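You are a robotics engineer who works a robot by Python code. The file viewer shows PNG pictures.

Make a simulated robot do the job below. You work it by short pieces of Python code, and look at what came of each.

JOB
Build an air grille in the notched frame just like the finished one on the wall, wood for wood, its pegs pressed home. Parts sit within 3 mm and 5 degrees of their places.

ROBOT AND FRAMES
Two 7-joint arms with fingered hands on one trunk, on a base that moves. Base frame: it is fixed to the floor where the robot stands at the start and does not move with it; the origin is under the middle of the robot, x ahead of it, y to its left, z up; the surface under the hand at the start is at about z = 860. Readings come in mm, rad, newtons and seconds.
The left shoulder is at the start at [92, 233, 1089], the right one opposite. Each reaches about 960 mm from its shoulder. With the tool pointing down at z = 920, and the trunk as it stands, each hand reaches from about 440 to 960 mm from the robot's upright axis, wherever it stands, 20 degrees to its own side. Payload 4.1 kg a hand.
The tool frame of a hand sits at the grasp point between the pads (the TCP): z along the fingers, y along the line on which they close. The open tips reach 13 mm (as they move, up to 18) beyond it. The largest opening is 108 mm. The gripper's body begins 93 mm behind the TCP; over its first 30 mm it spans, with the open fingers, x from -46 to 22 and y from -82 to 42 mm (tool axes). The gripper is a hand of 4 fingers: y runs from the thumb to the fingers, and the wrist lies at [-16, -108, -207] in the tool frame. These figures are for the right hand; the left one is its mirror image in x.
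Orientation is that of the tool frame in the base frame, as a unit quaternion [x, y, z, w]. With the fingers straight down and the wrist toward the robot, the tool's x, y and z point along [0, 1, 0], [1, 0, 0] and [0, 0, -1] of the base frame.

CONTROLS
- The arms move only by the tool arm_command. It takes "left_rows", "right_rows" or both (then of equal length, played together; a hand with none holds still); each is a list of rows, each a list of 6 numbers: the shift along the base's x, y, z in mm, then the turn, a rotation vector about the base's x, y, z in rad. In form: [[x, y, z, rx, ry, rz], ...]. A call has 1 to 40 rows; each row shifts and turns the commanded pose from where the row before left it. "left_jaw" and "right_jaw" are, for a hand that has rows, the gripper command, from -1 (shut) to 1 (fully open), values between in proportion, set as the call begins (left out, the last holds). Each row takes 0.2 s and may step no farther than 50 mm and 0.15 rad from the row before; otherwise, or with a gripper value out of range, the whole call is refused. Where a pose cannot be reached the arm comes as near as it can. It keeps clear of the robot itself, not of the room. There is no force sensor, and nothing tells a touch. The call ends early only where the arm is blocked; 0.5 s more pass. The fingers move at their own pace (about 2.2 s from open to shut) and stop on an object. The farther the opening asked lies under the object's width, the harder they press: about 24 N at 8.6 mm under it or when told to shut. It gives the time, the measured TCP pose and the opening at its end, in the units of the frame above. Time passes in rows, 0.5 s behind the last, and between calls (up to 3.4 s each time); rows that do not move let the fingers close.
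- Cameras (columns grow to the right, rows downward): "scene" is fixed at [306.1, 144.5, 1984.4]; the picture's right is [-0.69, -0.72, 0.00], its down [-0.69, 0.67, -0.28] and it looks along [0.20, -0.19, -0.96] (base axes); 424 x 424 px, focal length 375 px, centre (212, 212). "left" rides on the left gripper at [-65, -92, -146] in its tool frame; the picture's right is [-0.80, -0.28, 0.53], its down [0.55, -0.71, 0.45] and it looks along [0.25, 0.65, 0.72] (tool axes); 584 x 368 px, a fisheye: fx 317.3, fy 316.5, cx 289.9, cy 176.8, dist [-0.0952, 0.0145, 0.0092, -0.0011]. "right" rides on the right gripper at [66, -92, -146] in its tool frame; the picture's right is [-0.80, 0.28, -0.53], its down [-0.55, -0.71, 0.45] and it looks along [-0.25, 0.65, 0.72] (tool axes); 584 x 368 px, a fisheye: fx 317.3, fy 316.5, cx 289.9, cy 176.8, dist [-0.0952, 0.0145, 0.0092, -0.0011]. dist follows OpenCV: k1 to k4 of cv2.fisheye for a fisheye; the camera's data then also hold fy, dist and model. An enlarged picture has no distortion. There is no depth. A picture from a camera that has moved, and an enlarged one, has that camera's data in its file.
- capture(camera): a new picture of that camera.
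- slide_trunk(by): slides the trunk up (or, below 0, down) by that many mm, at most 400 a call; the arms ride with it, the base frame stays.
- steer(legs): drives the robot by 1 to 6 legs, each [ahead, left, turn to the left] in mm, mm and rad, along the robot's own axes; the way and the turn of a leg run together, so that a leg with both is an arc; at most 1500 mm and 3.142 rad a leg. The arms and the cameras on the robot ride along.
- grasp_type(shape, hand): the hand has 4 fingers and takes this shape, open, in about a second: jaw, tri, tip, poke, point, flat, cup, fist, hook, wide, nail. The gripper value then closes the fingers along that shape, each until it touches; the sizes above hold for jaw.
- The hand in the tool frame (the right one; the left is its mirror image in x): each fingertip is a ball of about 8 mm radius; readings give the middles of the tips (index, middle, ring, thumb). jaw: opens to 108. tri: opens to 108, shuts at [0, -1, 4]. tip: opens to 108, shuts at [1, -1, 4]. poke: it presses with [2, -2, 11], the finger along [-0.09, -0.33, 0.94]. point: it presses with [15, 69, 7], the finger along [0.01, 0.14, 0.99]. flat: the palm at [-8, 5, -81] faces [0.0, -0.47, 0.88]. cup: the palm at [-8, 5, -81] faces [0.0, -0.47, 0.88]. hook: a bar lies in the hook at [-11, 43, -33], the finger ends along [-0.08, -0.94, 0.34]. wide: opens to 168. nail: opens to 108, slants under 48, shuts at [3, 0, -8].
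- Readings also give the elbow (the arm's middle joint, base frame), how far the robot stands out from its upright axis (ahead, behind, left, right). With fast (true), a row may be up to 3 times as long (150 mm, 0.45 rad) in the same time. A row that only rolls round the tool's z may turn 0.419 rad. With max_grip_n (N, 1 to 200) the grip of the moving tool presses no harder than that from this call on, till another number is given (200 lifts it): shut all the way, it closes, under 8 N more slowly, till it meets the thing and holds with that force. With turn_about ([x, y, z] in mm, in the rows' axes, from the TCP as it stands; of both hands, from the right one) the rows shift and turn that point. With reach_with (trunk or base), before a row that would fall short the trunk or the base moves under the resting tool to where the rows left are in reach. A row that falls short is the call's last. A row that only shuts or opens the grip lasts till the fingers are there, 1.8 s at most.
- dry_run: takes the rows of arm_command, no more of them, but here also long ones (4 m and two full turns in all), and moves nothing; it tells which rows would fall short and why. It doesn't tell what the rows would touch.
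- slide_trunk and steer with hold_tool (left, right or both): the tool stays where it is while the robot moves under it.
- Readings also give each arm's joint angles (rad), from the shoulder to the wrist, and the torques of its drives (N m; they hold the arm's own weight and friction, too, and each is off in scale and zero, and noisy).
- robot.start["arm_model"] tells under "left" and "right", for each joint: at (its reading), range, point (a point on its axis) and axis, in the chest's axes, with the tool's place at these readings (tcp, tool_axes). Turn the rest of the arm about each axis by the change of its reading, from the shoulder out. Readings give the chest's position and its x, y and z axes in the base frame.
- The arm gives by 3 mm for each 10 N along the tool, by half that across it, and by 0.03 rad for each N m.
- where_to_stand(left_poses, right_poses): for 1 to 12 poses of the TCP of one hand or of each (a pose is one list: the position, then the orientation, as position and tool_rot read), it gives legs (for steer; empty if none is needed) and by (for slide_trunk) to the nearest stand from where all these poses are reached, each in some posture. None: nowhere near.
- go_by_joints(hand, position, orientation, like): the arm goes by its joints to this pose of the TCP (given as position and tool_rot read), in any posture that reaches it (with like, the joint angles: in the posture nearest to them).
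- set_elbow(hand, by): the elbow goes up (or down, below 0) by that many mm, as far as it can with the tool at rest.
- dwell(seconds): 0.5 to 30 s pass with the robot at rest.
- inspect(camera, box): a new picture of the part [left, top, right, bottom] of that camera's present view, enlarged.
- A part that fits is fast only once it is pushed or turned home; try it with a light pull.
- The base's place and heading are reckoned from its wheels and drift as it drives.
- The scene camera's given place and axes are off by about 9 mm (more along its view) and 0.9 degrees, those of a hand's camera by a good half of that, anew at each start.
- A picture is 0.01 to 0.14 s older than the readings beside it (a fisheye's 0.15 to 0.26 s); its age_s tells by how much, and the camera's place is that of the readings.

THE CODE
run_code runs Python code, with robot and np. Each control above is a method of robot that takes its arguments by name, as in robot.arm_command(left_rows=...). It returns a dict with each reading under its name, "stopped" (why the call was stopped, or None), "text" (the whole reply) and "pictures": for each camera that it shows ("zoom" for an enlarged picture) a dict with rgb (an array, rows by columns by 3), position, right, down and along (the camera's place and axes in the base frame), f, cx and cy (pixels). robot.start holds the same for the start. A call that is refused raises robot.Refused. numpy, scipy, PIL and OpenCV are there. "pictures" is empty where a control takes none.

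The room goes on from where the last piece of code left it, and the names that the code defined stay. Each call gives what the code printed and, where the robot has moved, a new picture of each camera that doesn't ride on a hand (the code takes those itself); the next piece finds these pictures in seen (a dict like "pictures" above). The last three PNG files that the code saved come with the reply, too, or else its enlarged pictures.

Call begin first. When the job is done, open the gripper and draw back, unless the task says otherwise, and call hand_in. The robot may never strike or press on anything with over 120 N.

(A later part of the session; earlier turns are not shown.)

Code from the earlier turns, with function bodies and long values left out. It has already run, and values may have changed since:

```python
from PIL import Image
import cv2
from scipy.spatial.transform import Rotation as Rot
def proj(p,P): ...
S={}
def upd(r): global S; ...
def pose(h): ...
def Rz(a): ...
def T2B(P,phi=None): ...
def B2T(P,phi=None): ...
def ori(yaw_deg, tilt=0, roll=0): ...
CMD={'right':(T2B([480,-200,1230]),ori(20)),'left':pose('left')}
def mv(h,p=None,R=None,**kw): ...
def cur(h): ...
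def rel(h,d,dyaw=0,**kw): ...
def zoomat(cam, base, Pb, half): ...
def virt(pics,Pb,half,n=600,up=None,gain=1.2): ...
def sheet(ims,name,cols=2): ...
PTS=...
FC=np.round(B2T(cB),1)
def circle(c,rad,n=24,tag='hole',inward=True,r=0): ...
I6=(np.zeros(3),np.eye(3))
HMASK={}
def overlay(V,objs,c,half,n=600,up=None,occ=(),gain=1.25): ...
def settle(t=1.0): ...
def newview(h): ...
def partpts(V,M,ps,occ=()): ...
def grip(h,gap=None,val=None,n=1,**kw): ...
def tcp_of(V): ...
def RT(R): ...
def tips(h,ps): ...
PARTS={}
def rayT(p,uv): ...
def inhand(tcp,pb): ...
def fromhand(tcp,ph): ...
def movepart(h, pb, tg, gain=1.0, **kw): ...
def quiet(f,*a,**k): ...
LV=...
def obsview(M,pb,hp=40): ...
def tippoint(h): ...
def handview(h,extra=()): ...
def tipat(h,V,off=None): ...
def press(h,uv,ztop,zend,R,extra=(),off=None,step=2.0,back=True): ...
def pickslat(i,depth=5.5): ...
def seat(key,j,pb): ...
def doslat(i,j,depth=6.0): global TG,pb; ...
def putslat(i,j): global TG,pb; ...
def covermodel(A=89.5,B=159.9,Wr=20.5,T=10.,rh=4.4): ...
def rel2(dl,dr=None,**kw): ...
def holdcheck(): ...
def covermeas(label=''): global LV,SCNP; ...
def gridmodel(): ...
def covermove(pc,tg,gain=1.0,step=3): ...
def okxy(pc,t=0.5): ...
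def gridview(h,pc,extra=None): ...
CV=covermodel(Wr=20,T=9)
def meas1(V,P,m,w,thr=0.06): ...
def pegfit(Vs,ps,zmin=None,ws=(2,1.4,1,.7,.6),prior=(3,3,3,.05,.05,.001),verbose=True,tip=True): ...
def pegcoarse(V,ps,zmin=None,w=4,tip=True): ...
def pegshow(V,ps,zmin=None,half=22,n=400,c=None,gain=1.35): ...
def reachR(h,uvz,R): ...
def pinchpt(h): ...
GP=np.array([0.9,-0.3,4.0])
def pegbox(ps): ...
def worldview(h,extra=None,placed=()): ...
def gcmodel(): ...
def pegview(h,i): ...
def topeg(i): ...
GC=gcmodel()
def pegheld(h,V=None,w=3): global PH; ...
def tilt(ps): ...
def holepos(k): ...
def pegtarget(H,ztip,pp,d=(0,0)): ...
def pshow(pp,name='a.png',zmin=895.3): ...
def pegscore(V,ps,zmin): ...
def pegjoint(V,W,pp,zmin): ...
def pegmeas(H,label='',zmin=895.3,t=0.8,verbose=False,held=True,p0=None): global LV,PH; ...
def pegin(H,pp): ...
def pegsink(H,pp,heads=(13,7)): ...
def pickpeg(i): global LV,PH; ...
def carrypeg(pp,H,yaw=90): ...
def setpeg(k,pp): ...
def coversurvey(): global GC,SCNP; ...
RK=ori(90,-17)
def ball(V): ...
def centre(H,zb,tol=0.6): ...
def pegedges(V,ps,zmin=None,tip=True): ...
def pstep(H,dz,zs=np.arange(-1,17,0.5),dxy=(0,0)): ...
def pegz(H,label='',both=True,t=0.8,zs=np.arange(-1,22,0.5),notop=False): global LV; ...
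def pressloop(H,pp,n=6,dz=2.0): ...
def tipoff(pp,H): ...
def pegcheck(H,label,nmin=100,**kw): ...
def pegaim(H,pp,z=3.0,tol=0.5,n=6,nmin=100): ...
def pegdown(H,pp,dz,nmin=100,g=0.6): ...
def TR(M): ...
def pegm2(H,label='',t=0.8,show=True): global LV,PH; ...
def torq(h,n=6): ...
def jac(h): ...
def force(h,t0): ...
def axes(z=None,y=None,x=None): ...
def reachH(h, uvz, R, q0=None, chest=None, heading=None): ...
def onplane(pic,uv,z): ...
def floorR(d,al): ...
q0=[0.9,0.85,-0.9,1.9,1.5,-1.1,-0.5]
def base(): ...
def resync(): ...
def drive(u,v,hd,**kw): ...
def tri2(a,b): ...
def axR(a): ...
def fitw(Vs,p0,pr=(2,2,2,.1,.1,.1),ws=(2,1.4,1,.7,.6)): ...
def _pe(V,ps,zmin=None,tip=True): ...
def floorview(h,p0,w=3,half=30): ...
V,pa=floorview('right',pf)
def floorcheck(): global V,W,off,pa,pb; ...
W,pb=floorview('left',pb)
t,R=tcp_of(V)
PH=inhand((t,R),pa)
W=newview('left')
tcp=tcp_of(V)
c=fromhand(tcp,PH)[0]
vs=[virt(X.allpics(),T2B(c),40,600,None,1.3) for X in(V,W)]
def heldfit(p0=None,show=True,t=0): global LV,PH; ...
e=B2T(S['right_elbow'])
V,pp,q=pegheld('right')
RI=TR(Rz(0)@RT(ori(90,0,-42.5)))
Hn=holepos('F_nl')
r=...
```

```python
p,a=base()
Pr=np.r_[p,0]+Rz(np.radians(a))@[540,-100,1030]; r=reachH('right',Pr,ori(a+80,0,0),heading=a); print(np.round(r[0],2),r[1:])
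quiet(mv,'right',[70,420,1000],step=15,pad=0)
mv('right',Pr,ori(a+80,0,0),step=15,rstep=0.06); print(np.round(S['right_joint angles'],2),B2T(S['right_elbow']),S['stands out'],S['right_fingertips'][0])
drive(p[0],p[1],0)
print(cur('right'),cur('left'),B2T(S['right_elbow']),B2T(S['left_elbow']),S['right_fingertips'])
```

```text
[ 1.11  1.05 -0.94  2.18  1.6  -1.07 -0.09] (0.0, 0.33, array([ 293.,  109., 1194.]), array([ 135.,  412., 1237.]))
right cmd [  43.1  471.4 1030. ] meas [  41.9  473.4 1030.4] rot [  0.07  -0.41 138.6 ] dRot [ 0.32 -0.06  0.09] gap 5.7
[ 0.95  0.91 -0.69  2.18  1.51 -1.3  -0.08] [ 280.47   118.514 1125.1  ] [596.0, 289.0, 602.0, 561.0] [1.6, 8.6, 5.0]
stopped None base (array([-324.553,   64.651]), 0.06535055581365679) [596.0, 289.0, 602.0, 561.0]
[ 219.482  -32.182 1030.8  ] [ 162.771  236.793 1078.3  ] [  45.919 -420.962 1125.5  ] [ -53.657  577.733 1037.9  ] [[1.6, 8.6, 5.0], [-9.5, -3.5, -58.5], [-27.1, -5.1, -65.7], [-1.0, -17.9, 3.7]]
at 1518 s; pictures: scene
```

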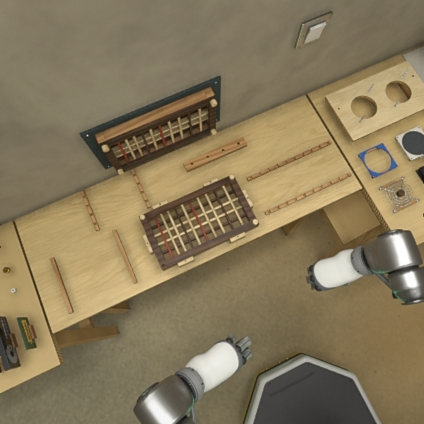

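```python
drive(-105,125,0)
print(cur('right'),cur('left'),B2T(S['right_elbow']),B2T(S['left_elbow']),S['right_fingertips'])
quiet(mv,'left',[500,470,1060],ori(-90,-22),step=25,rstep=0.08)
r=upd(robot.set_elbow(hand='left',by=60)); CMD['left']=pose('left')
mv('left',[530,490,985],ori(-90,-22),step=15); print(np.round(S['left_joint angles'],2),B2T(S['left_elbow']))
mv('right',[500,60,1010],ori(90,0,-10),step=15,rstep=0.06); print(np.round(S['right_joint angles'],2),B2T(S['right_elbow']),S['right_fingertips'][0])
settle(0.8); ims=[]
for h in('left','right'):
    X=newview(h); X.cover(partpts(X,CV,PARTS['C'][1]),hp=60,maxn=4); ims.append(overlay(X,[(GC,I6)],[520,250,895],130,650))
sheet(ims,'a.png',2)
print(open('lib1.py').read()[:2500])
```

```text
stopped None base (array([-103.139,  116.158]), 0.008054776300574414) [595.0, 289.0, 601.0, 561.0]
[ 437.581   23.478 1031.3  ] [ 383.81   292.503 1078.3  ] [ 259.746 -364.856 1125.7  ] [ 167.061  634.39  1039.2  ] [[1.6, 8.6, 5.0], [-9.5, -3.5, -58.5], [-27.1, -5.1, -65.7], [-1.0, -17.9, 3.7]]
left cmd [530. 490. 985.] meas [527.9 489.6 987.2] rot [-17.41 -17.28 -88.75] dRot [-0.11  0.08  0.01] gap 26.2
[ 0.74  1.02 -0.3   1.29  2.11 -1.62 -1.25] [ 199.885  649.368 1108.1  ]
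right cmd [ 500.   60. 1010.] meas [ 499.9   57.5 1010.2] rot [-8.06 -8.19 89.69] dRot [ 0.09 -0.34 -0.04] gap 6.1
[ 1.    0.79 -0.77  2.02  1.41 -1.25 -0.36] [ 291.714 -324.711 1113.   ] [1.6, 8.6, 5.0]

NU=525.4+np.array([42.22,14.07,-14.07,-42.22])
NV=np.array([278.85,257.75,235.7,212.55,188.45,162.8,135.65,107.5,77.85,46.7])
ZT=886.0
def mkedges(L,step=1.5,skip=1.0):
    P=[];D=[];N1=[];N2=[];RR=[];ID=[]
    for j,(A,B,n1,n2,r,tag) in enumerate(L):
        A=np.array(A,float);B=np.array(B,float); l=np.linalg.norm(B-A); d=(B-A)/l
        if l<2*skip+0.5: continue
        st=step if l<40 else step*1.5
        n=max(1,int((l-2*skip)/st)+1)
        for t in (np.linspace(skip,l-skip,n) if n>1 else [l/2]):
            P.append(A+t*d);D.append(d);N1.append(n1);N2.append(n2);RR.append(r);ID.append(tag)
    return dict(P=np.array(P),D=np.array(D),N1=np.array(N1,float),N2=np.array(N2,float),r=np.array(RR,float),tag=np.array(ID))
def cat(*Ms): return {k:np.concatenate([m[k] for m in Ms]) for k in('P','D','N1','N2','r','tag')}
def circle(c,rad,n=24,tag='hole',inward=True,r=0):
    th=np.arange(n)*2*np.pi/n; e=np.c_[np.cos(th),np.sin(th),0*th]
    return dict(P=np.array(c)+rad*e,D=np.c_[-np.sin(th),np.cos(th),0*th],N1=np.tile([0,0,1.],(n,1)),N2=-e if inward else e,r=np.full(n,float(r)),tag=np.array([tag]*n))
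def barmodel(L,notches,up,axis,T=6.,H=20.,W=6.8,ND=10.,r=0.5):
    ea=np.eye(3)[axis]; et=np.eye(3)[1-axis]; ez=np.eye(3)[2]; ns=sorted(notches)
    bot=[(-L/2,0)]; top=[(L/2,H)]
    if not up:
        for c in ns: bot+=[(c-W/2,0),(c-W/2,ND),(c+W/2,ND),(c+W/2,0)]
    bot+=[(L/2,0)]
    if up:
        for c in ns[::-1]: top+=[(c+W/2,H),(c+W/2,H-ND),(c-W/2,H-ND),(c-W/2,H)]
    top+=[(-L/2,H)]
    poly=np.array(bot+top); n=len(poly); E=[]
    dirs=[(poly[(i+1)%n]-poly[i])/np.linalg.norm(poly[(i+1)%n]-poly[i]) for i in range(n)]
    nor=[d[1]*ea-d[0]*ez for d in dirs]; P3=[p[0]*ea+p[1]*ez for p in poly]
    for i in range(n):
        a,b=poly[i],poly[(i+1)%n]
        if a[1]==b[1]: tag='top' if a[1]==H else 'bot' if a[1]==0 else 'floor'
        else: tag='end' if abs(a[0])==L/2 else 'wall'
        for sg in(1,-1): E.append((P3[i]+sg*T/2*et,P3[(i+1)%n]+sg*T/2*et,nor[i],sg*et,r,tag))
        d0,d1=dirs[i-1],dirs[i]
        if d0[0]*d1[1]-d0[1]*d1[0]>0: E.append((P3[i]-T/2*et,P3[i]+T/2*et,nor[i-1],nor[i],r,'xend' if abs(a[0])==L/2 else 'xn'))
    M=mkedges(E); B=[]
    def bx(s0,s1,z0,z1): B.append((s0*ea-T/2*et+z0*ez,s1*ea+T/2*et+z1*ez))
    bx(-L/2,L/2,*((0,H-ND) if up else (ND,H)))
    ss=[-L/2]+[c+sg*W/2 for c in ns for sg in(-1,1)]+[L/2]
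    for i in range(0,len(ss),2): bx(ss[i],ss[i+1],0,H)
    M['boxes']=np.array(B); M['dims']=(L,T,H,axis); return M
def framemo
at 1530 s; pictures: scene, a.png
```

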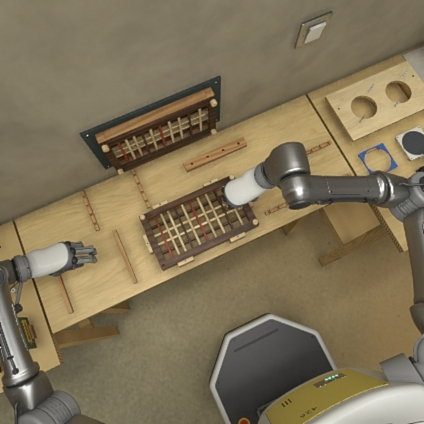

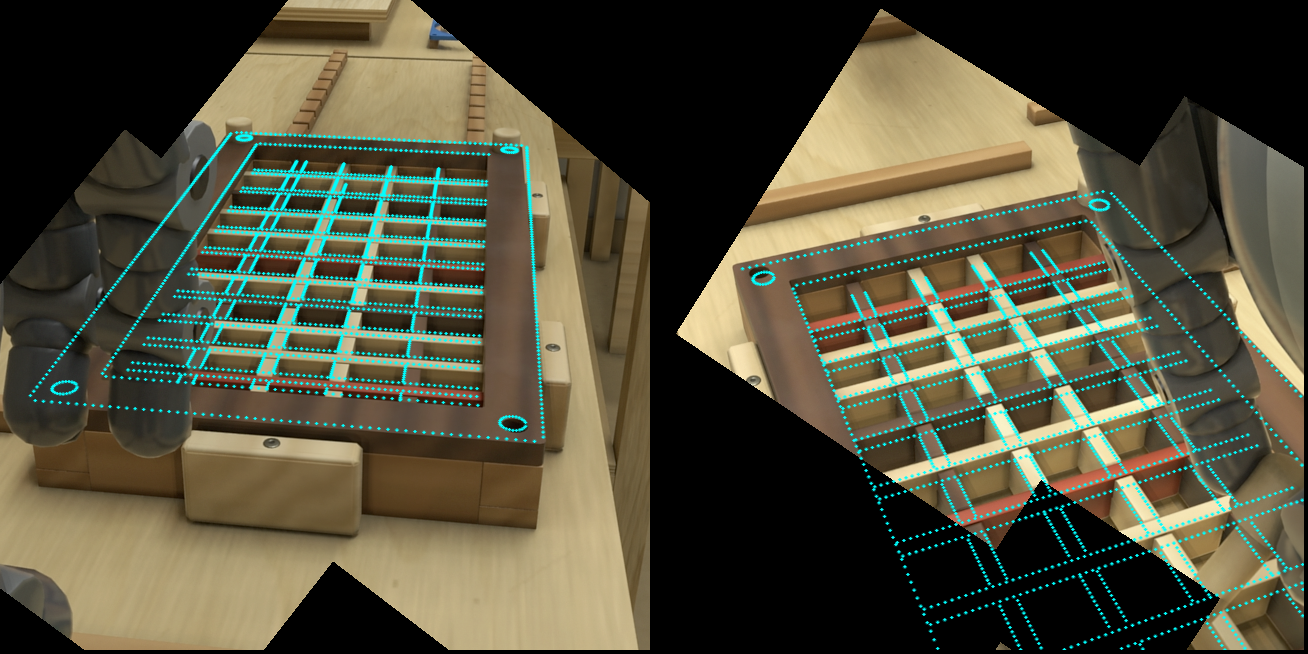

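```python
for h in('left','right'):
    X=worldview(h); print(h,np.round(X.o-X.o0,1),np.round(np.degrees(Rot.from_matrix(X.M.T@X.M0).as_rotvec()),2),X.n,X.med)
H=holepos('F_nl'); print(H)
Rt=RT(ori(95,0,-42.3)); Pt=H+[0,0,45]-Rt@PH[0]; print(Pt,Rt@PH[1][:,2])
quiet(mv,'right',[Pt[0]+10,Pt[1]-60,1000],TR(Rt),step=14,rstep=0.05,pad=0)
mv('right',Pt,TR(Rt),step=8); print(np.round(S['right_joint angles'],2),B2T(S['right_elbow']),S['right_fingertips'])
mv('left',[530,485,965],ori(-90,-22),step=10)
pp=pegm2(H,'start')
```

```text
left [ 4.1 -2.   0. ] [-0.01  0.04 -0.61] 2211 0.14464335483723356
right [-2.1 -3.5 -2.4] [ 0.12 -0.17 -0.38] 1961 0.14865166263043744
[446.034 312.309 895.   ]
[439.853 315.22  949.248] [-0.005  0.003  1.   ]
right cmd [439.9 315.2 949.2] meas [438.7 312.7 948.5] rot [-31.9  -35.09  89.96] dRot [ 0.25 -0.07 -0.16] gap 6.7
[ 0.94  0.23 -1.21  1.97  0.3  -1.18 -0.11] [ 298.089 -129.649 1006.3  ] [[1.6, 8.6, 5.0], [-9.5, -3.5, -58.5], [-27.1, -5.1, -65.7], [-1.3, -18.3, 4.8]]
left cmd [530. 485. 965.] meas [527.  486.9 965.5] rot [-17.41 -17.28 -88.75] dRot [-0.11  0.08  0.01] gap 26.2
start head [ 0.41 -2.08 44.5 ] tip [ 0.02 -2.73 20.51] tilt [0.9 1.5] fit [139, 117] 0.09 cams ['837/0.10', '2143/0.13'] inhand [ 1.3 -3.2 11.9] chg 1.2 2.3
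at 1538 s; pictures: scene, a.png
```

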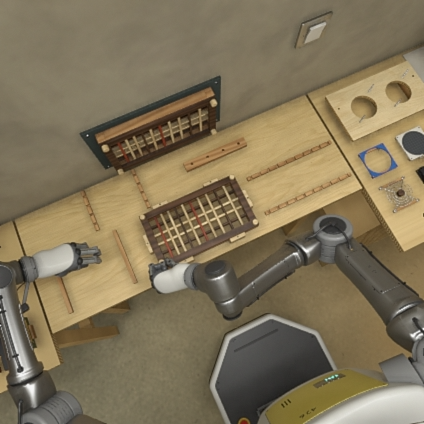

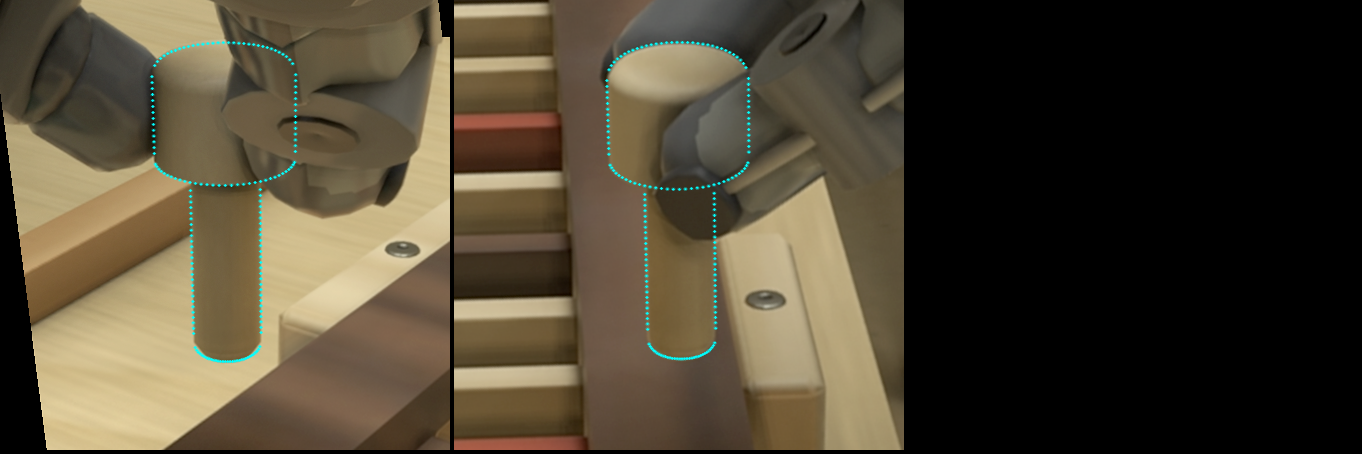

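```python
src='''
def pshow(pp,name='a.png',zmin=895.3):
    ims=[]
    for X in LV:
        c=pp[0]-[0,0,10]; v=virt(X.allpics(),T2B(c),28,560,None,1.45); im=v['rgb'].copy()
        for u in proj(v,T2B(pegedges(X,pp,zmin)[0])): cv2.circle(im,(int(u[0]*16),int(u[1]*16)),14,(0,255,255),-1,cv2.LINE_AA,4)
        t,R=PARTS['C'][1]; hc=t+R@(PTS['F_nl']-FC); hc[2]=895
        for u in proj(v,T2B(circle(hc,4.3,16)['P'])): cv2.circle(im,(int(u[0]*16),int(u[1]*16)),14,(255,0,255),-1,cv2.LINE_AA,4)
        ims.append(im)
    sheet(ims,name,2)
def aim2(H,pp,z,tol=0.45,n=5):
    for i in range(n):
        e=tipoff(pp,H)
        if np.hypot(*e[:2])<tol and z-1.3<e[2]<z+1.2 and np.abs(tilt(pp)).max()<2.2: break
        g=1.0 if np.hypot(*e[:2])>1.5 else 0.8; tg=pegtarget(H,z,pp)
        if np.abs(tilt(pp)).max()<1.2: tg=(pp[0]+np.array([0,0,z])-e,pp[1])
        quiet(movepart,'right',pp,tg,gain=g,step=2.5,rstep=0.02,pad=1); pp=pegm2(H,'aim')
    return pp
'''
open('lib37.py','w').write(src); exec(src)
pp=aim2(H,pp,7,tol=1.2,n=1); pp=aim2(H,pp,3.0)
```

```text
aim head [ 0.07 -0.45 30.35] tip [ 0.06 -0.47  6.35] tilt [0. 0.] fit [128, 117] 0.09 cams ['818/0.11', '2153/0.14'] inhand [ 1.1 -3.2 12.1] chg 0.3 0.3
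aim head [ 0.88 -0.65 27.99] tip [ 0.92 -0.95  4.  ] tilt [-0.1  0.7] fit [140, 113] 0.09 cams ['779/0.10', '2159/0.14'] inhand [ 1.2 -3.5 11.7] chg 0.6 0.7
aim head [ 0.22 -0.44 26.7 ] tip [ 0.23 -0.52  2.7 ] tilt [-0.   0.2] fit [147, 111] 0.09 cams ['774/0.11', '2155/0.14'] inhand [ 1.1 -3.3 12.1] chg 0.5 0.5
aim head [-1.12  0.44 27.89] tip [-1.06 -0.09  3.9 ] tilt [-0.1  1.3] fit [141, 116] 0.08 cams ['773/0.11', '2144/0.13'] inhand [ 1.1 -3.4 11.8] chg 0.3 1.1
aim head [-0.1   0.3  26.84] tip [-0.11  0.28  2.84] tilt [0. 0.] fit [134, 106] 0.08 cams ['732/0.10', '2138/0.13'] inhand [ 1.  -3.4 12. ] chg 0.2 0.2
at 1548 s; pictures: scene, a.png
```

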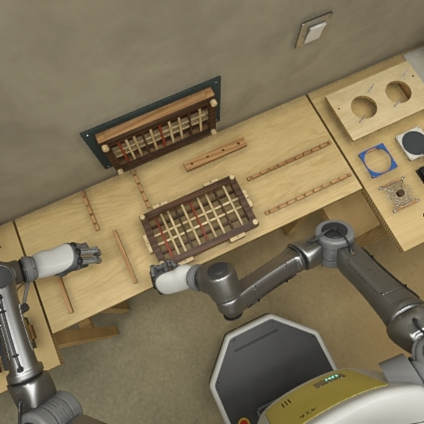

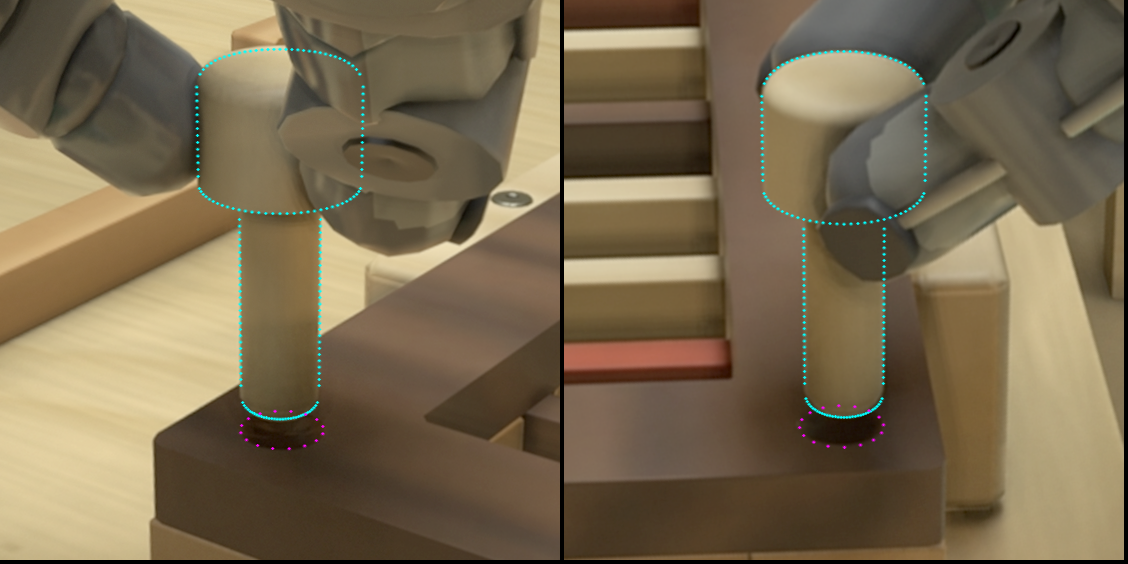

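```python
HC=np.array([0.13,0.2,0])
def down2(pp,dz,g=0.6):
    e=tipoff(pp,H)-HC; quiet(rel,'right',(*np.clip(-e[:2]*g,-.6,.6),-dz),step=0.8,pad=1); return pegm2(H,'down')
pp=down2(pp,1.6)
for i in range(2):
    e=tipoff(pp,H)-HC
    if np.hypot(*e[:2])<0.5 and e[2]>-1.5: pp=down2(pp,1.3)
    else: break
```

```text
down head [-0.09 -0.04 25.74] tip [-0.08 -0.16  1.74] tilt [-0.   0.3] fit [142, 110] 0.09 cams ['753/0.11', '2147/0.13'] inhand [ 1.1 -3.5 11.7] chg 0.3 0.2
down head [ 0.52  0.53 23.51] tip [ 0.5   0.83 -0.49] tilt [ 0.  -0.7] fit [94, 88] 0.06 cams ['704/0.10', '2148/0.13'] inhand [ 1.  -3.4 12.2] chg 0.5 1.0
at 1552 s; pictures: scene, a.png
```

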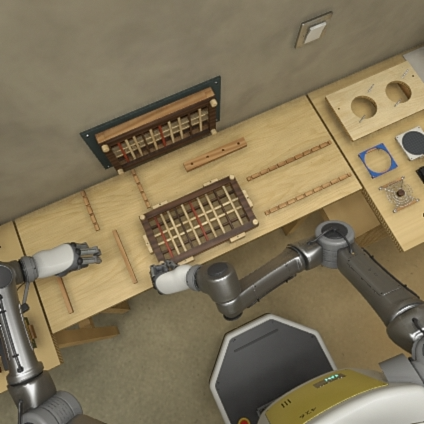

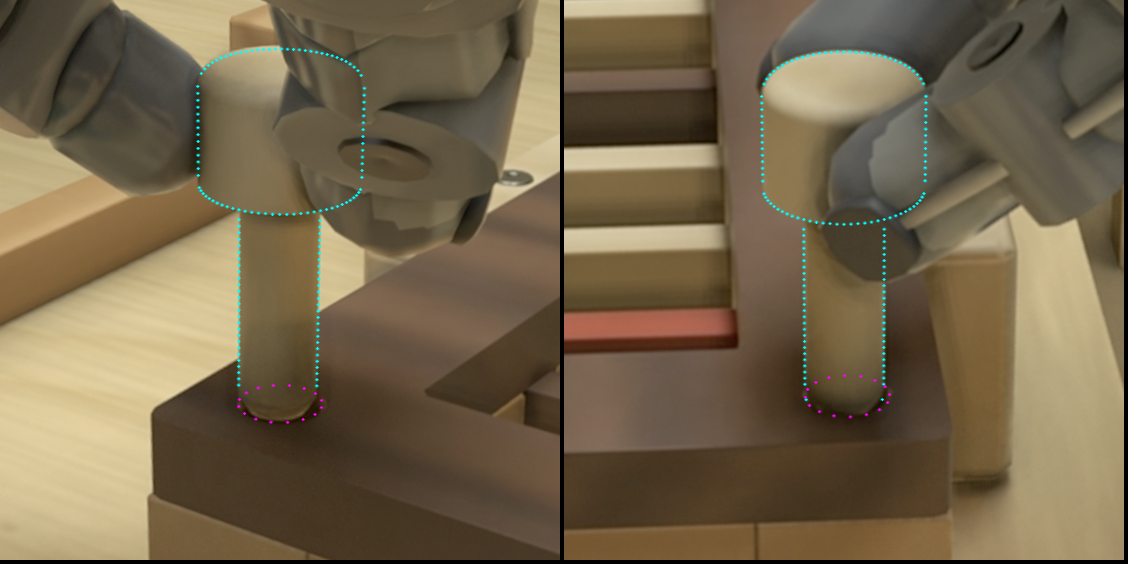

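```python
for dz in (0.8,1.2,1.5,2.0):
    z0=pp[0][2]; ph=PH[0].copy(); pp=down2(pp,dz,g=0.6)
    if np.linalg.norm(PH[0]-ph)>1.0 or np.abs(tilt(pp)).max()>2.5: print('hold'); break
```

```text
down head [ 0.6   0.58 23.58] tip [ 0.56  0.67 -0.42] tilt [ 0.1 -0.2] fit [100, 88] 0.06 cams ['704/0.10', '2140/0.14'] inhand [ 0.9 -3.3 12.3] chg 0.1 0.5
down head [ 0.73  0.57 21.99] tip [ 0.8   0.05 -2.01] tilt [-0.2  1.2] fit [115, 90] 0.07 cams ['744/0.11', '2146/0.13'] inhand [ 0.4 -3.3 12.8] chg 0.8 1.5
down head [ 1.01 -0.04 20.4 ] tip [ 0.93 -0.34 -3.6 ] tilt [0.2 0.7] fit [75, 85] 0.05 cams ['707/0.10', '2150/0.14'] inhand [ 0.5 -3.4 13. ] chg 0.2 0.6
down head [ 0.56  0.88 19.34] tip [ 0.54  0.49 -4.66] tilt [0.  0.9] fit [92, 82] 0.07 cams ['727/0.11', '2159/0.13'] inhand [ 0.3 -3.3 13. ] chg 0.1 0.2
at 1559 s; pictures: scene, a.png
```

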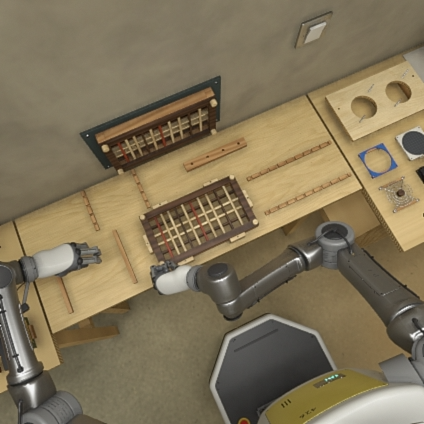

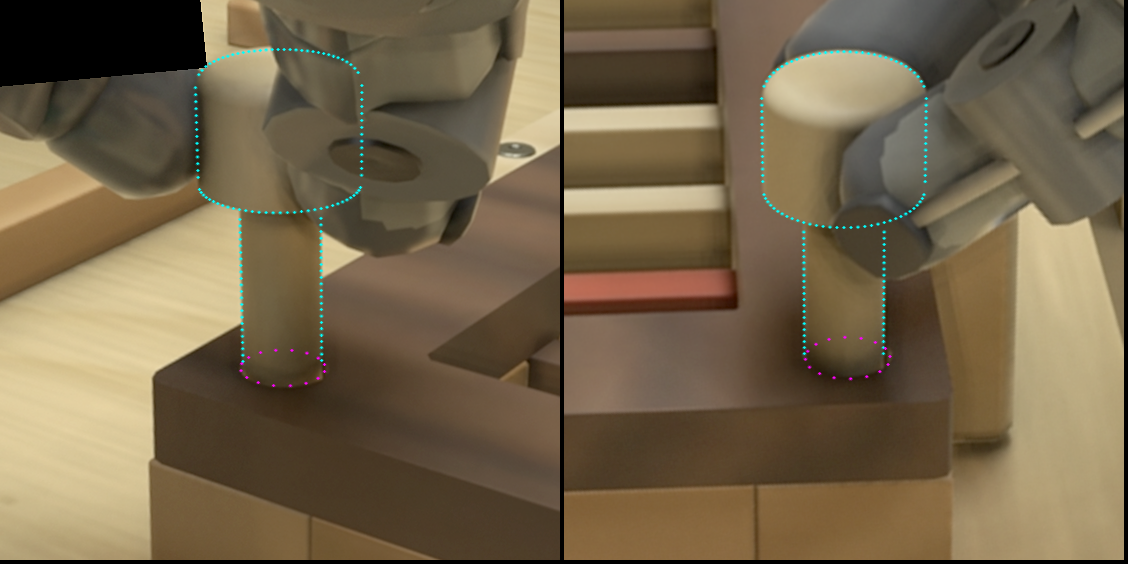

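```python
quiet(rel,'right',(0.5,-0.3,-3.5),step=1.0,pad=1); pp=pegm2(H,'feed',t=0.6)
for dz in (1.8,1.8):
    z0=pp[0][2]; ph=PH[0].copy()
    quiet(rel,'right',(0.1,0,-dz),step=1.0,pad=1); pp=pegm2(H,'feed',t=0.6)
    if np.linalg.norm(PH[0]-ph)>1.0 or np.abs(tilt(pp)).max()>3 or z0-pp[0][2]<0.4*dz: print('hold'); break
```

```text
feed head [ 0.28  0.7  14.6 ] tip [ 0.55  0.26 -9.4 ] tilt [-0.6  1. ] fit [45, 23] 0.23 cams ['713/0.10', '2140/0.13'] inhand [ 0.7 -3.7 12.4] chg 0.8 0.7
Traceback (most recent call last):
  File "code195", line 1, in <module>
    quiet(rel,'right',(0.5,-0.3,-3.5),step=1.0,pad=1); pp=pegm2(H,'feed',t=0.6)
                                                          ~~~~~^^^^^^^^^^^^^^^^
RuntimeError: peg reading doubtful
at 1562 s; pictures: scene, a.png
```

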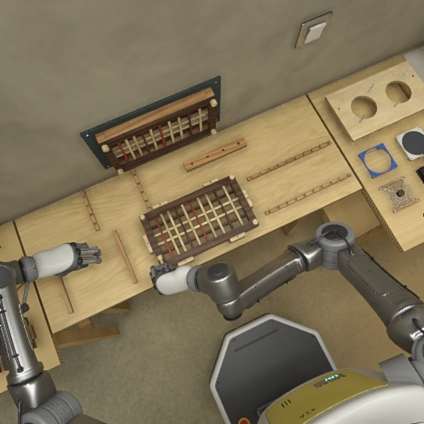

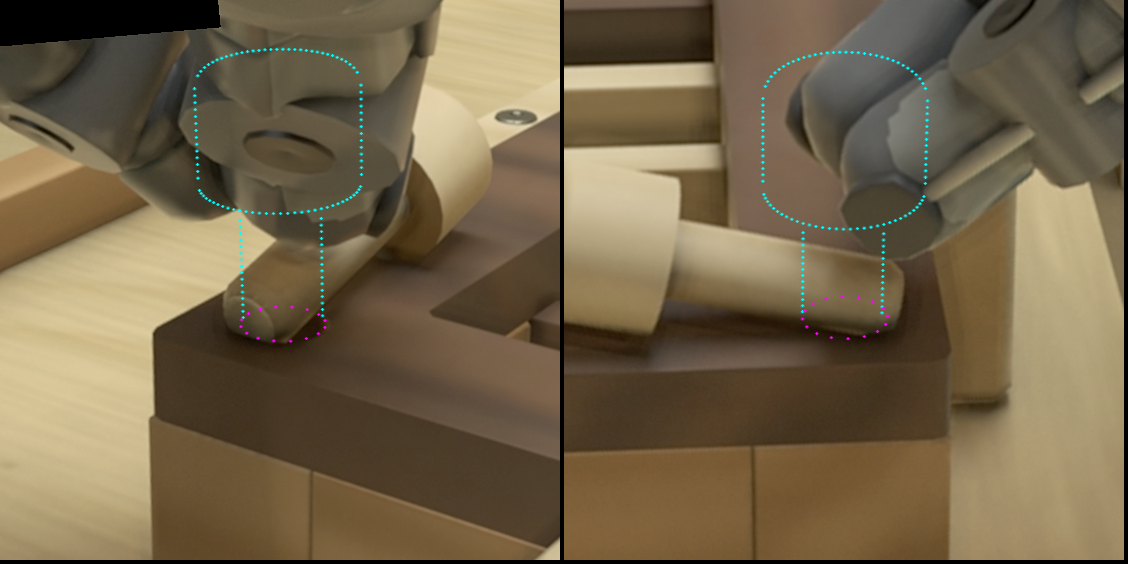

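```python
quiet(rel,'right',(-2,0,30),step=4,pad=1); settle(1.0)
V=worldview('right',H+np.array([[a,b,c] for a in(-8,40) for b in(-14,14) for c in(0,18)])); W=worldview('left',H+np.array([[a,b,c] for a in(-8,40) for b in(-14,14) for c in(0,18)])); LV=[V,W]
c=H+[14,0,5]; vs=[virt(X.allpics(),T2B(c),36,600,None,1.4) for X in LV]; sheet([v['rgb'] for v in vs],'a.png',2)
sp=newview('scene'); sp.add(zoomat('scene',sp.pic(),T2B(c),60)); Image.fromarray(virt(sp.allpics(),T2B(c),60,500,T2B([1,0,0]),1.3)['rgb']).save('b.png')
```

```text
at 1565 s; pictures: scene, a.png, b.png
```

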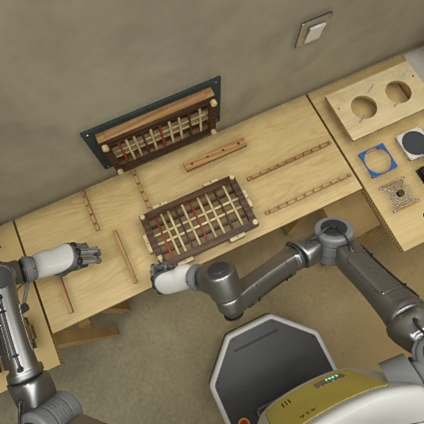

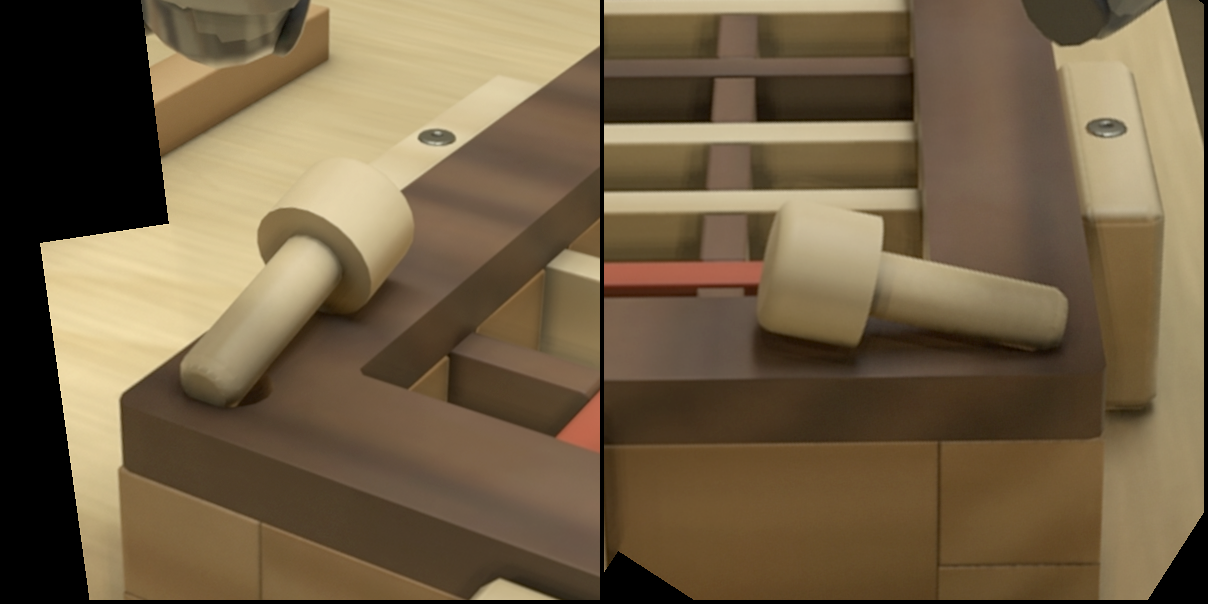

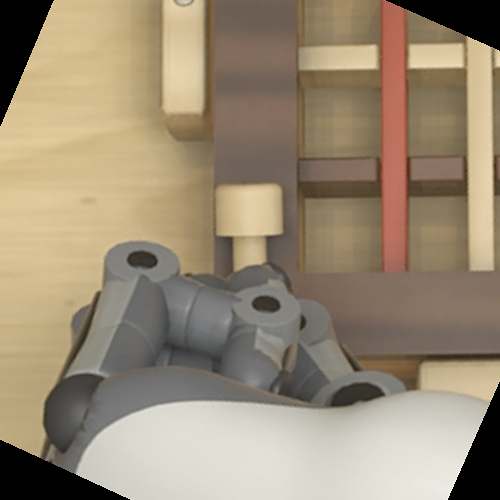

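```python
tp,e1,_,_=tri2(rayT(vs[0],np.array([205.,383])),rayT(vs[1],np.array([1066-604.,318]))); hu,e2,_,_=tri2(rayT(vs[0],np.array([315.,258])),rayT(vs[1],np.array([872-604.,282])))
print(tp,e1,hu,e2)
p0=(hu,axR(hu-tp)); p0=(p0[0]+pegcoarse(V,p0,w=2),p0[1]); pl=fitw([V,W],p0,pr=(1.5,1.5,1.5,.05,.05,.05))
sheet([pegshow(X,pl,None,32,500) for X in LV],'a.png',2)
for al in (38,45):
    RF=floorR(-pl[1][:,2],al); G=pl[0]+6*pl[1][:,2]-RF@GP; r=reachH('right',G,RF,q0,heading=0); print(al,G,np.round(r[0],2),r[1:])
print(np.round(S['right_joint angles'],2))
```

```text
[440.72  312.898 897.782] 0.630824608692998 [464.105 313.043 903.231] 0.9104388223048974
peg [464.5 313.2 902.9] az -179.8 el 14.0 [143, 159] 0.07
38 [473.445 313.526 906.993] [ 1.33 -0.08 -0.8   0.56  1.81 -1.51 -0.6 ] (0.0, 0.32, array([ 331.,   23., 1129.]), array([ 614.,  206., 1060.]))
45 [473.738 313.528 906.587] [ 1.45 -0.22 -0.48  0.13  1.61 -1.64 -0.77] (23.4, 0.1, array([ 315.,   77., 1168.]), array([ 614.,  196., 1045.]))
[ 0.91  0.23 -1.21  1.98  0.26 -1.14 -0.11]
at 1565 s; pictures: a.png
```

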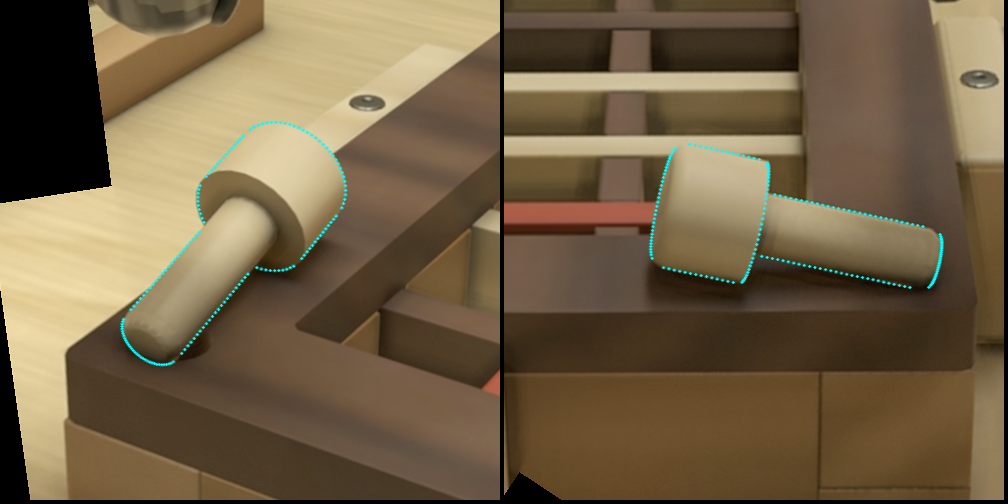

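```python
RF=floorR(-pl[1][:,2],40); G=pl[0]+6*pl[1][:,2]-RF@GP
for bu,bv,cz in((-64,180,1220),(-64,240,1220),(-40,220,1220),(-64,300,1220)):
    print(bu,bv)
    for h,P_,R_ in(('right',G,RF),('right',H+[0,0,25],ori(95,0,-36)),('right',H+[0,0,20],RK),('left',[530,485,965],ori(-90,-22))):
        r=reachH(h,P_,R_,q0,[bu+7,bv,cz],0); print('   ',h,np.round(r[0],2),r[1:])
```

```text
-64 180
    right [ 1.14  0.21 -0.93  1.16  1.9  -1.41 -0.34] (0.0, 0.59, array([ 382.,  -41., 1082.]), array([ 619.,  206., 1055.]))
    right [ 0.95  0.43 -1.32  2.13  0.36 -1.12  0.03] (0.0, 0.38, array([ 343., -138., 1028.]), array([ 347.,  195., 1097.]))
    right [ 0.91  0.5  -1.06  1.97  1.18 -0.85 -0.13] (0.0, 0.54, array([ 337., -168., 1033.]), array([ 462.,  148., 1081.]))
    left [ 0.58  1.   -0.26  1.6   2.06 -1.46 -1.1 ] (0.0, 0.55, array([ 210.,  717., 1071.]), array([ 546.,  663., 1116.]))
-64 240
    right [ 1.09  0.35 -0.93  1.29  1.94 -1.43 -0.35] (0.0, 0.58, array([ 377.,  -37., 1077.]), array([ 619.,  206., 1055.]))
    right [ 0.87  0.58 -1.27  2.25  0.39 -1.09 -0.03] (0.0, 0.27, array([ 321., -137., 1027.]), array([ 347.,  195., 1097.]))
    right [ 0.84  0.63 -0.99  2.05  1.27 -0.87 -0.23] (0.0, 0.46, array([ 314., -158., 1034.]), array([ 462.,  148., 1081.]))
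    left [ 0.6   0.94 -0.31  1.71  1.99 -1.37 -0.99] (0.0, 0.64, array([ 222.,  761., 1058.]), array([ 546.,  663., 1116.]))
-40 220
    right [ 1.07  0.34 -0.94  1.38  1.92 -1.38 -0.28] (0.0, 0.63, array([ 398.,  -56., 1069.]), array([ 619.,  206., 1055.]))
    right [ 0.89  0.52 -1.33  2.27  0.33 -1.15  0.04] (0.0, 0.25, array([ 351., -137., 1023.]), array([ 347.,  195., 1097.]))
    right [ 0.84  0.59 -1.03  2.1   1.17 -0.87 -0.12] (0.0, 0.41, array([ 339., -168., 1026.]), array([ 462.,  148., 1081.]))
    left [ 0.52  0.98 -0.26  1.77  2.02 -1.38 -1.  ] (0.0, 0.63, array([ 221.,  758., 1058.]), array([ 546.,  663., 1116.]))
-64 300
    right [ 1.05  0.48 -0.92  1.38  1.99 -1.46 -0.38] (0.0, 0.55, array([ 368.,  -27., 1079.]), array([ 619.,  206., 1055.]))
    right [ 0.81  0.74 -1.24  2.34  0.42 -1.02 -0.08] (0.0, 0.18, array([ 294., -137., 1041.]), array([ 347.,  195., 1097.]))
    right [ 0.77  0.75 -0.91  2.11  1.39 -0.89 -0.34] (0.0, 0.4, array([ 287., -145., 1039.]), array([ 462.,  148., 1081.]))
    left [ 0.63  0.88 -0.38  1.79  1.91 -1.28 -0.88] (0.0, 0.72, array([ 240.,  802., 1048.]), array([ 546.,  663., 1116.]))
at 1565 s; pictures: none, as the robot has not moved
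```

```python
quiet(rel,'right',(0,-20,70),step=10); grip('right',27,n=2,max_grip_n=7); quiet(rel,'left',(0,-20,45),step=10)
drive(-64,188,0)
quiet(mv,'left',[545,505,985],ori(-90,-22),step=12)
quiet(mv,'right',[470,300,1010],ori(90,0,0),step=15,rstep=0.07,pad=0)
mv('right',G+[0,0,70],TR(RF),step=12,rstep=0.07); print(np.round(S['right_joint angles'],2),B2T(S['right_elbow']),S['right_fingertips'])
mv('left',[545,500,965],ori(-90,-22),step=12)
settle(0.8); box=H+np.array([[a,b,c] for a in(-8,40) for b in(-14,14) for c in(0,18)]); ims=[]
for h in('right','left'):
    X=worldview(h,box); print(h,np.round(X.o-X.o0,1),np.round(np.degrees(Rot.from_matrix(X.M.T@X.M0).as_rotvec()),2),X.n,X.med); ims.append(overlay(X,[(GC,I6)],[480,290,895],80,600))
sheet(ims,'a.png',2)
```

```text
right gap 25.7 [[0.1, 21.3, 5.5], [-9.9, -4.8, -51.5], [-26.8, -6.1, -60.1], [-0.5, -22.1, 3.6]]
stopped None base (array([-66.835, 185.455]), 0.008054776300574414) [695.0, 289.0, 615.0, 330.0]
right cmd [473.5 313.5 976.9] meas [473.5 313.7 977.2] rot [31.34 31.54 86.13] dRot [-0.06  0.16 -0.05] gap 25.7
[ 1.11  0.2  -0.69  1.3   1.78 -1.59 -0.17] [ 374.085  -36.38  1073.7  ] [[0.1, 21.3, 5.5], [-9.9, -4.8, -51.5], [-26.8, -6.1, -60.1], [-0.5, -22.1, 3.6]]
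left cmd [545. 500. 965.] meas [545.9 501.8 962.7] rot [-17.41 -17.28 -88.86] dRot [-0.11  0.06 -0.1 ] gap 26.2
right [-4.1 -0.9 -0.1] [ 0.04 -0.6  -0.4 ] 511 0.09757755199932652
left [ 4.  -1.8 -0.4] [-0.03  0.05 -0.63] 2039 0.13498596845530136
at 1580 s; pictures: scene, a.png
```

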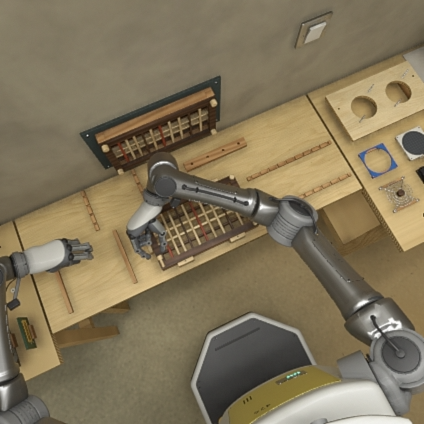

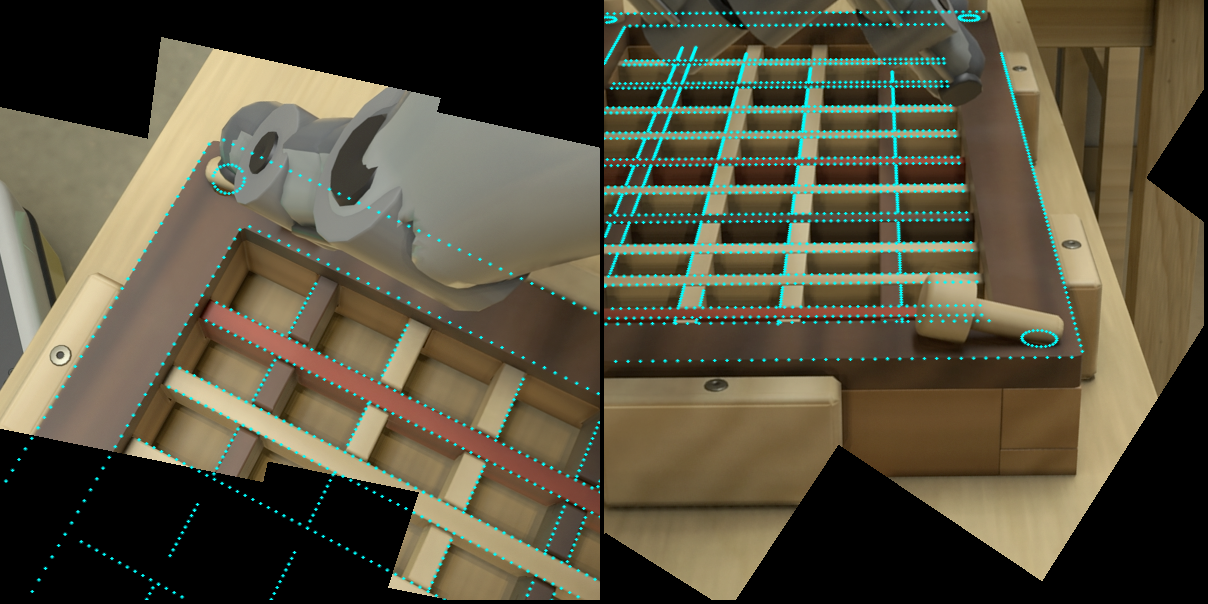

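```python
src='''
def railcheck(fit=True):
    global V,W,pl,off,LV
    settle(0.8); V=worldview('right',box); W=worldview('left',box); LV=[V,W]
    t,R=tcp_of(V); T_=tips('right',(t,R))
    if fit: pl=fitw([V,W],pl,pr=(.6,.6,.3,.02,.02,.02),ws=(1.2,.8,.6))
    off=t+R@GP-pl[0]-6*pl[1][:,2]; a=pl[1][:,2]; F_=np.c_[[0,1.,0],np.cross(a,[0,1.,0]),a]
    print('pinch off',np.round(off,1),'balls (across,side,along)',np.round((T_[[0,3]]-pl[0])@F_,1).tolist(),'cams',['%d/%.2f'%(x.n,x.med) for x in LV],'rot',np.round(np.degrees(Rot.from_matrix(R@RF.T).as_rotvec()),1),S['right_finger_gap'])
    ims=[]
    for X in LV:
        v=virt(X.allpics(),T2B(pl[0]+[4,0,4]),40,600,None,1.35); im=v['rgb'].copy()
        for u in proj(v,T2B(pegedges(X,pl)[0])): cv2.circle(im,(int(u[0]*16),int(u[1]*16)),14,(0,255,255),-1,cv2.LINE_AA,4)
        for P_ in T_[[0,3]]:
            u=proj(v,T2B(P_)); cv2.circle(im,(int(u[0]),int(u[1])),int(8*v['f']/np.linalg.norm(P_-X.o)),(255,0,255),1,cv2.LINE_AA)
        ims.append(im)
    sheet(ims,'a.png',2)
'''
open('lib38.py','w').write(src); exec(src)
box=H+np.array([[a,b,c] for a in(-8,45) for b in(-22,22) for c in(0,24)])
quiet(rel,'right',(2,0,-45),step=8); railcheck(False)
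quiet(rel,'right',np.array([0,0,22.])-off,step=3,pad=1); railcheck(False)
quiet(rel,'right',np.array([0,0,7.])-off,step=3,pad=1); railcheck()
```

```text
pinch off [ 2.6  0.4 24.2] balls (across,side,along) [[22.0, 21.3, 13.8], [-21.4, 22.0, 15.4]] cams ['483/0.11', '1173/0.17'] rot [-0.2 -0.2 -0.4] 25.7
pinch off [-0.2  0.6 22. ] balls (across,side,along) [[22.2, 19.8, 10.5], [-21.2, 20.5, 12.1]] cams ['485/0.10', '1221/0.17'] rot [-0.1 -0.2 -0.4] 25.7
peg [464.3 312.6 902.7] az 180.0 el 15.1 [157, 94] 0.07
pinch off [-0.5  1.6  6.8] balls (across,side,along) [[23.2, 5.1, 6.5], [-20.2, 5.9, 8.4]] cams ['441/0.11', '1046/0.18'] rot [-0.2 -0.2 -0.4] 25.7
at 1586 s; pictures: scene, a.png
```

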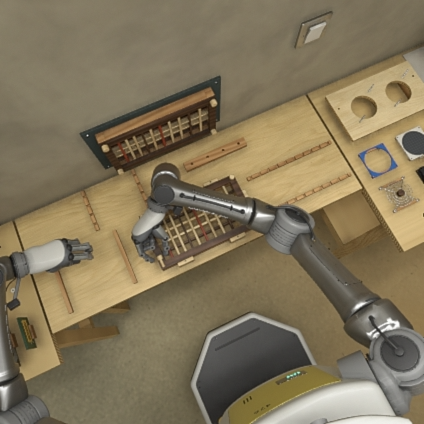

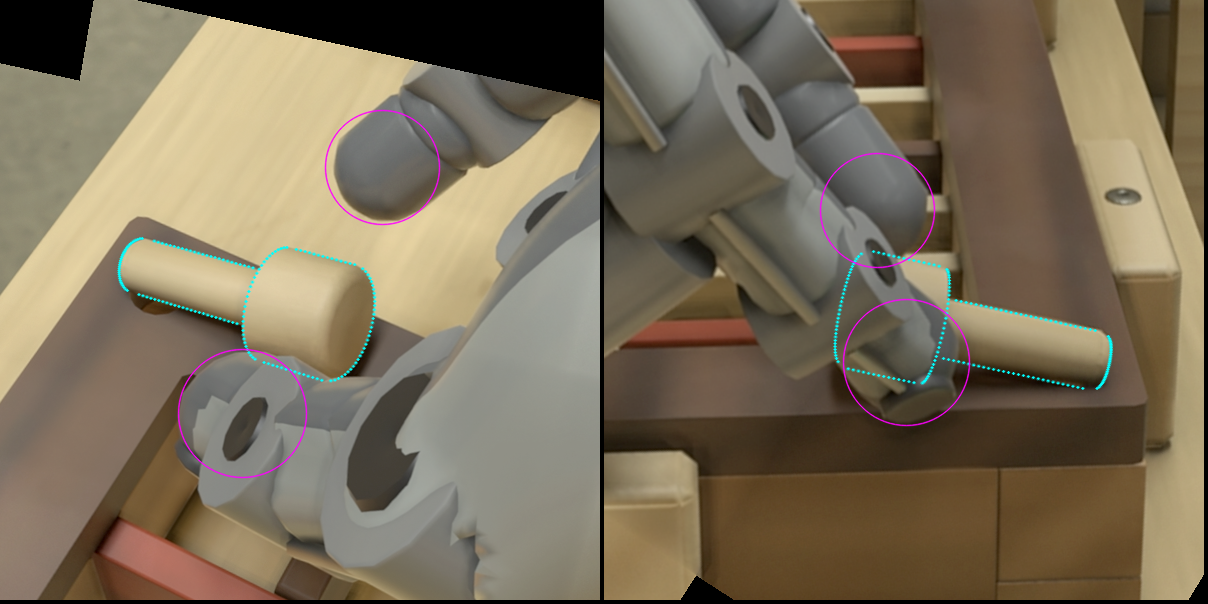

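```python
quiet(rel,'right',(0.3,-1.3,-6.3),step=2,pad=1); grip('right',21,n=2); railcheck()
```

```text
right gap 23.3 [[0.7, 17.9, 4.9], [-8.9, -4.2, -50.6], [-27.3, -8.4, -59.0], [-1.7, -19.5, 3.2]]
peg [464.3 312.6 902.6] az 179.9 el 14.8 [163, 103] 0.06
pinch off [ 0.7  0.1 -0.2] balls (across,side,along) [[18.3, -1.2, 6.0], [-19.1, -2.0, 8.8]] cams ['411/0.10', '1029/0.18'] rot [-0.3 -0.  -0.3] 23.3
at 1589 s; pictures: scene, a.png
```

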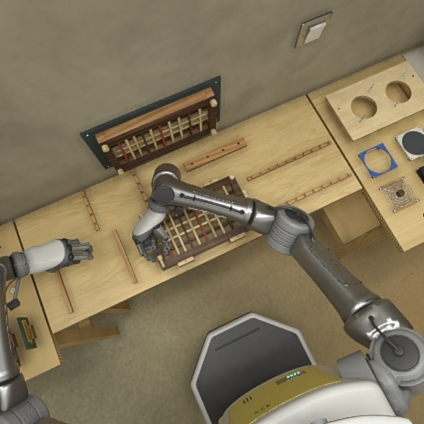

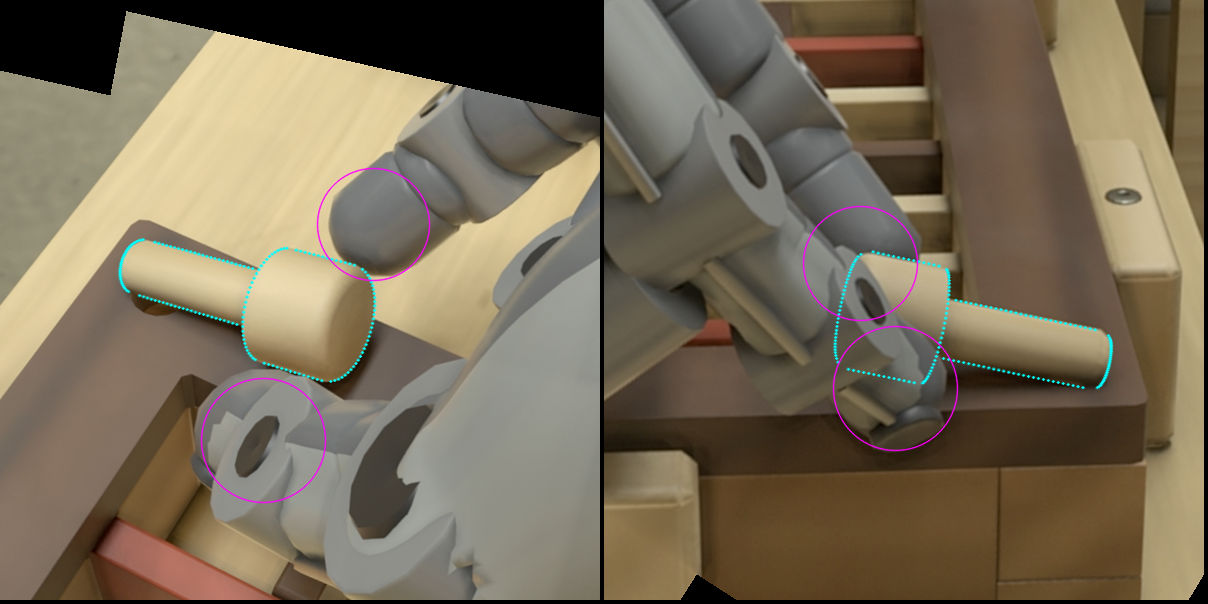

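```python
quiet(rel,'right',(-1.1,0.1,0.5),step=0.7,pad=1); railcheck()
if abs(off[0]+0.4)<1.0 and abs(off[1])<1.0 and -0.8<off[2]<1.2:
    grip('right',val=-1,n=3,max_grip_n=7); railcheck(); PH=inhand(tcp_of(V),pl); print(PH[0],PH[1][:,2])
```

```text
peg [464.3 312.6 902.7] az 179.9 el 14.9 [166, 101] 0.07
pinch off [-0.2 -0.5  0.8] balls (across,side,along) [[17.7, 0.0, 5.4], [-19.7, -0.8, 8.2]] cams ['458/0.10', '1036/0.17'] rot [-0.3 -0.  -0.4] 23.3
right gap 12.7 [[0.9, 11.4, 3.7], [-8.6, -3.8, -57.1], [-27.9, -8.8, -65.3], [0.1, -11.8, 3.7]]
peg [464.4 311.5 902.7] az -178.2 el 13.5 [118, 105] 0.07
pinch off [-0.1  0.5  1.1] balls (across,side,along) [[12.4, 1.3, 6.8], [-10.8, 0.7, 6.5]] cams ['430/0.10', '1073/0.17'] rot [-0.2 -0.1 -0.4] 9.8
[ 3.642 -0.993  9.613] [-0.596  0.032 -0.802]
at 1593 s; pictures: scene, a.png
```

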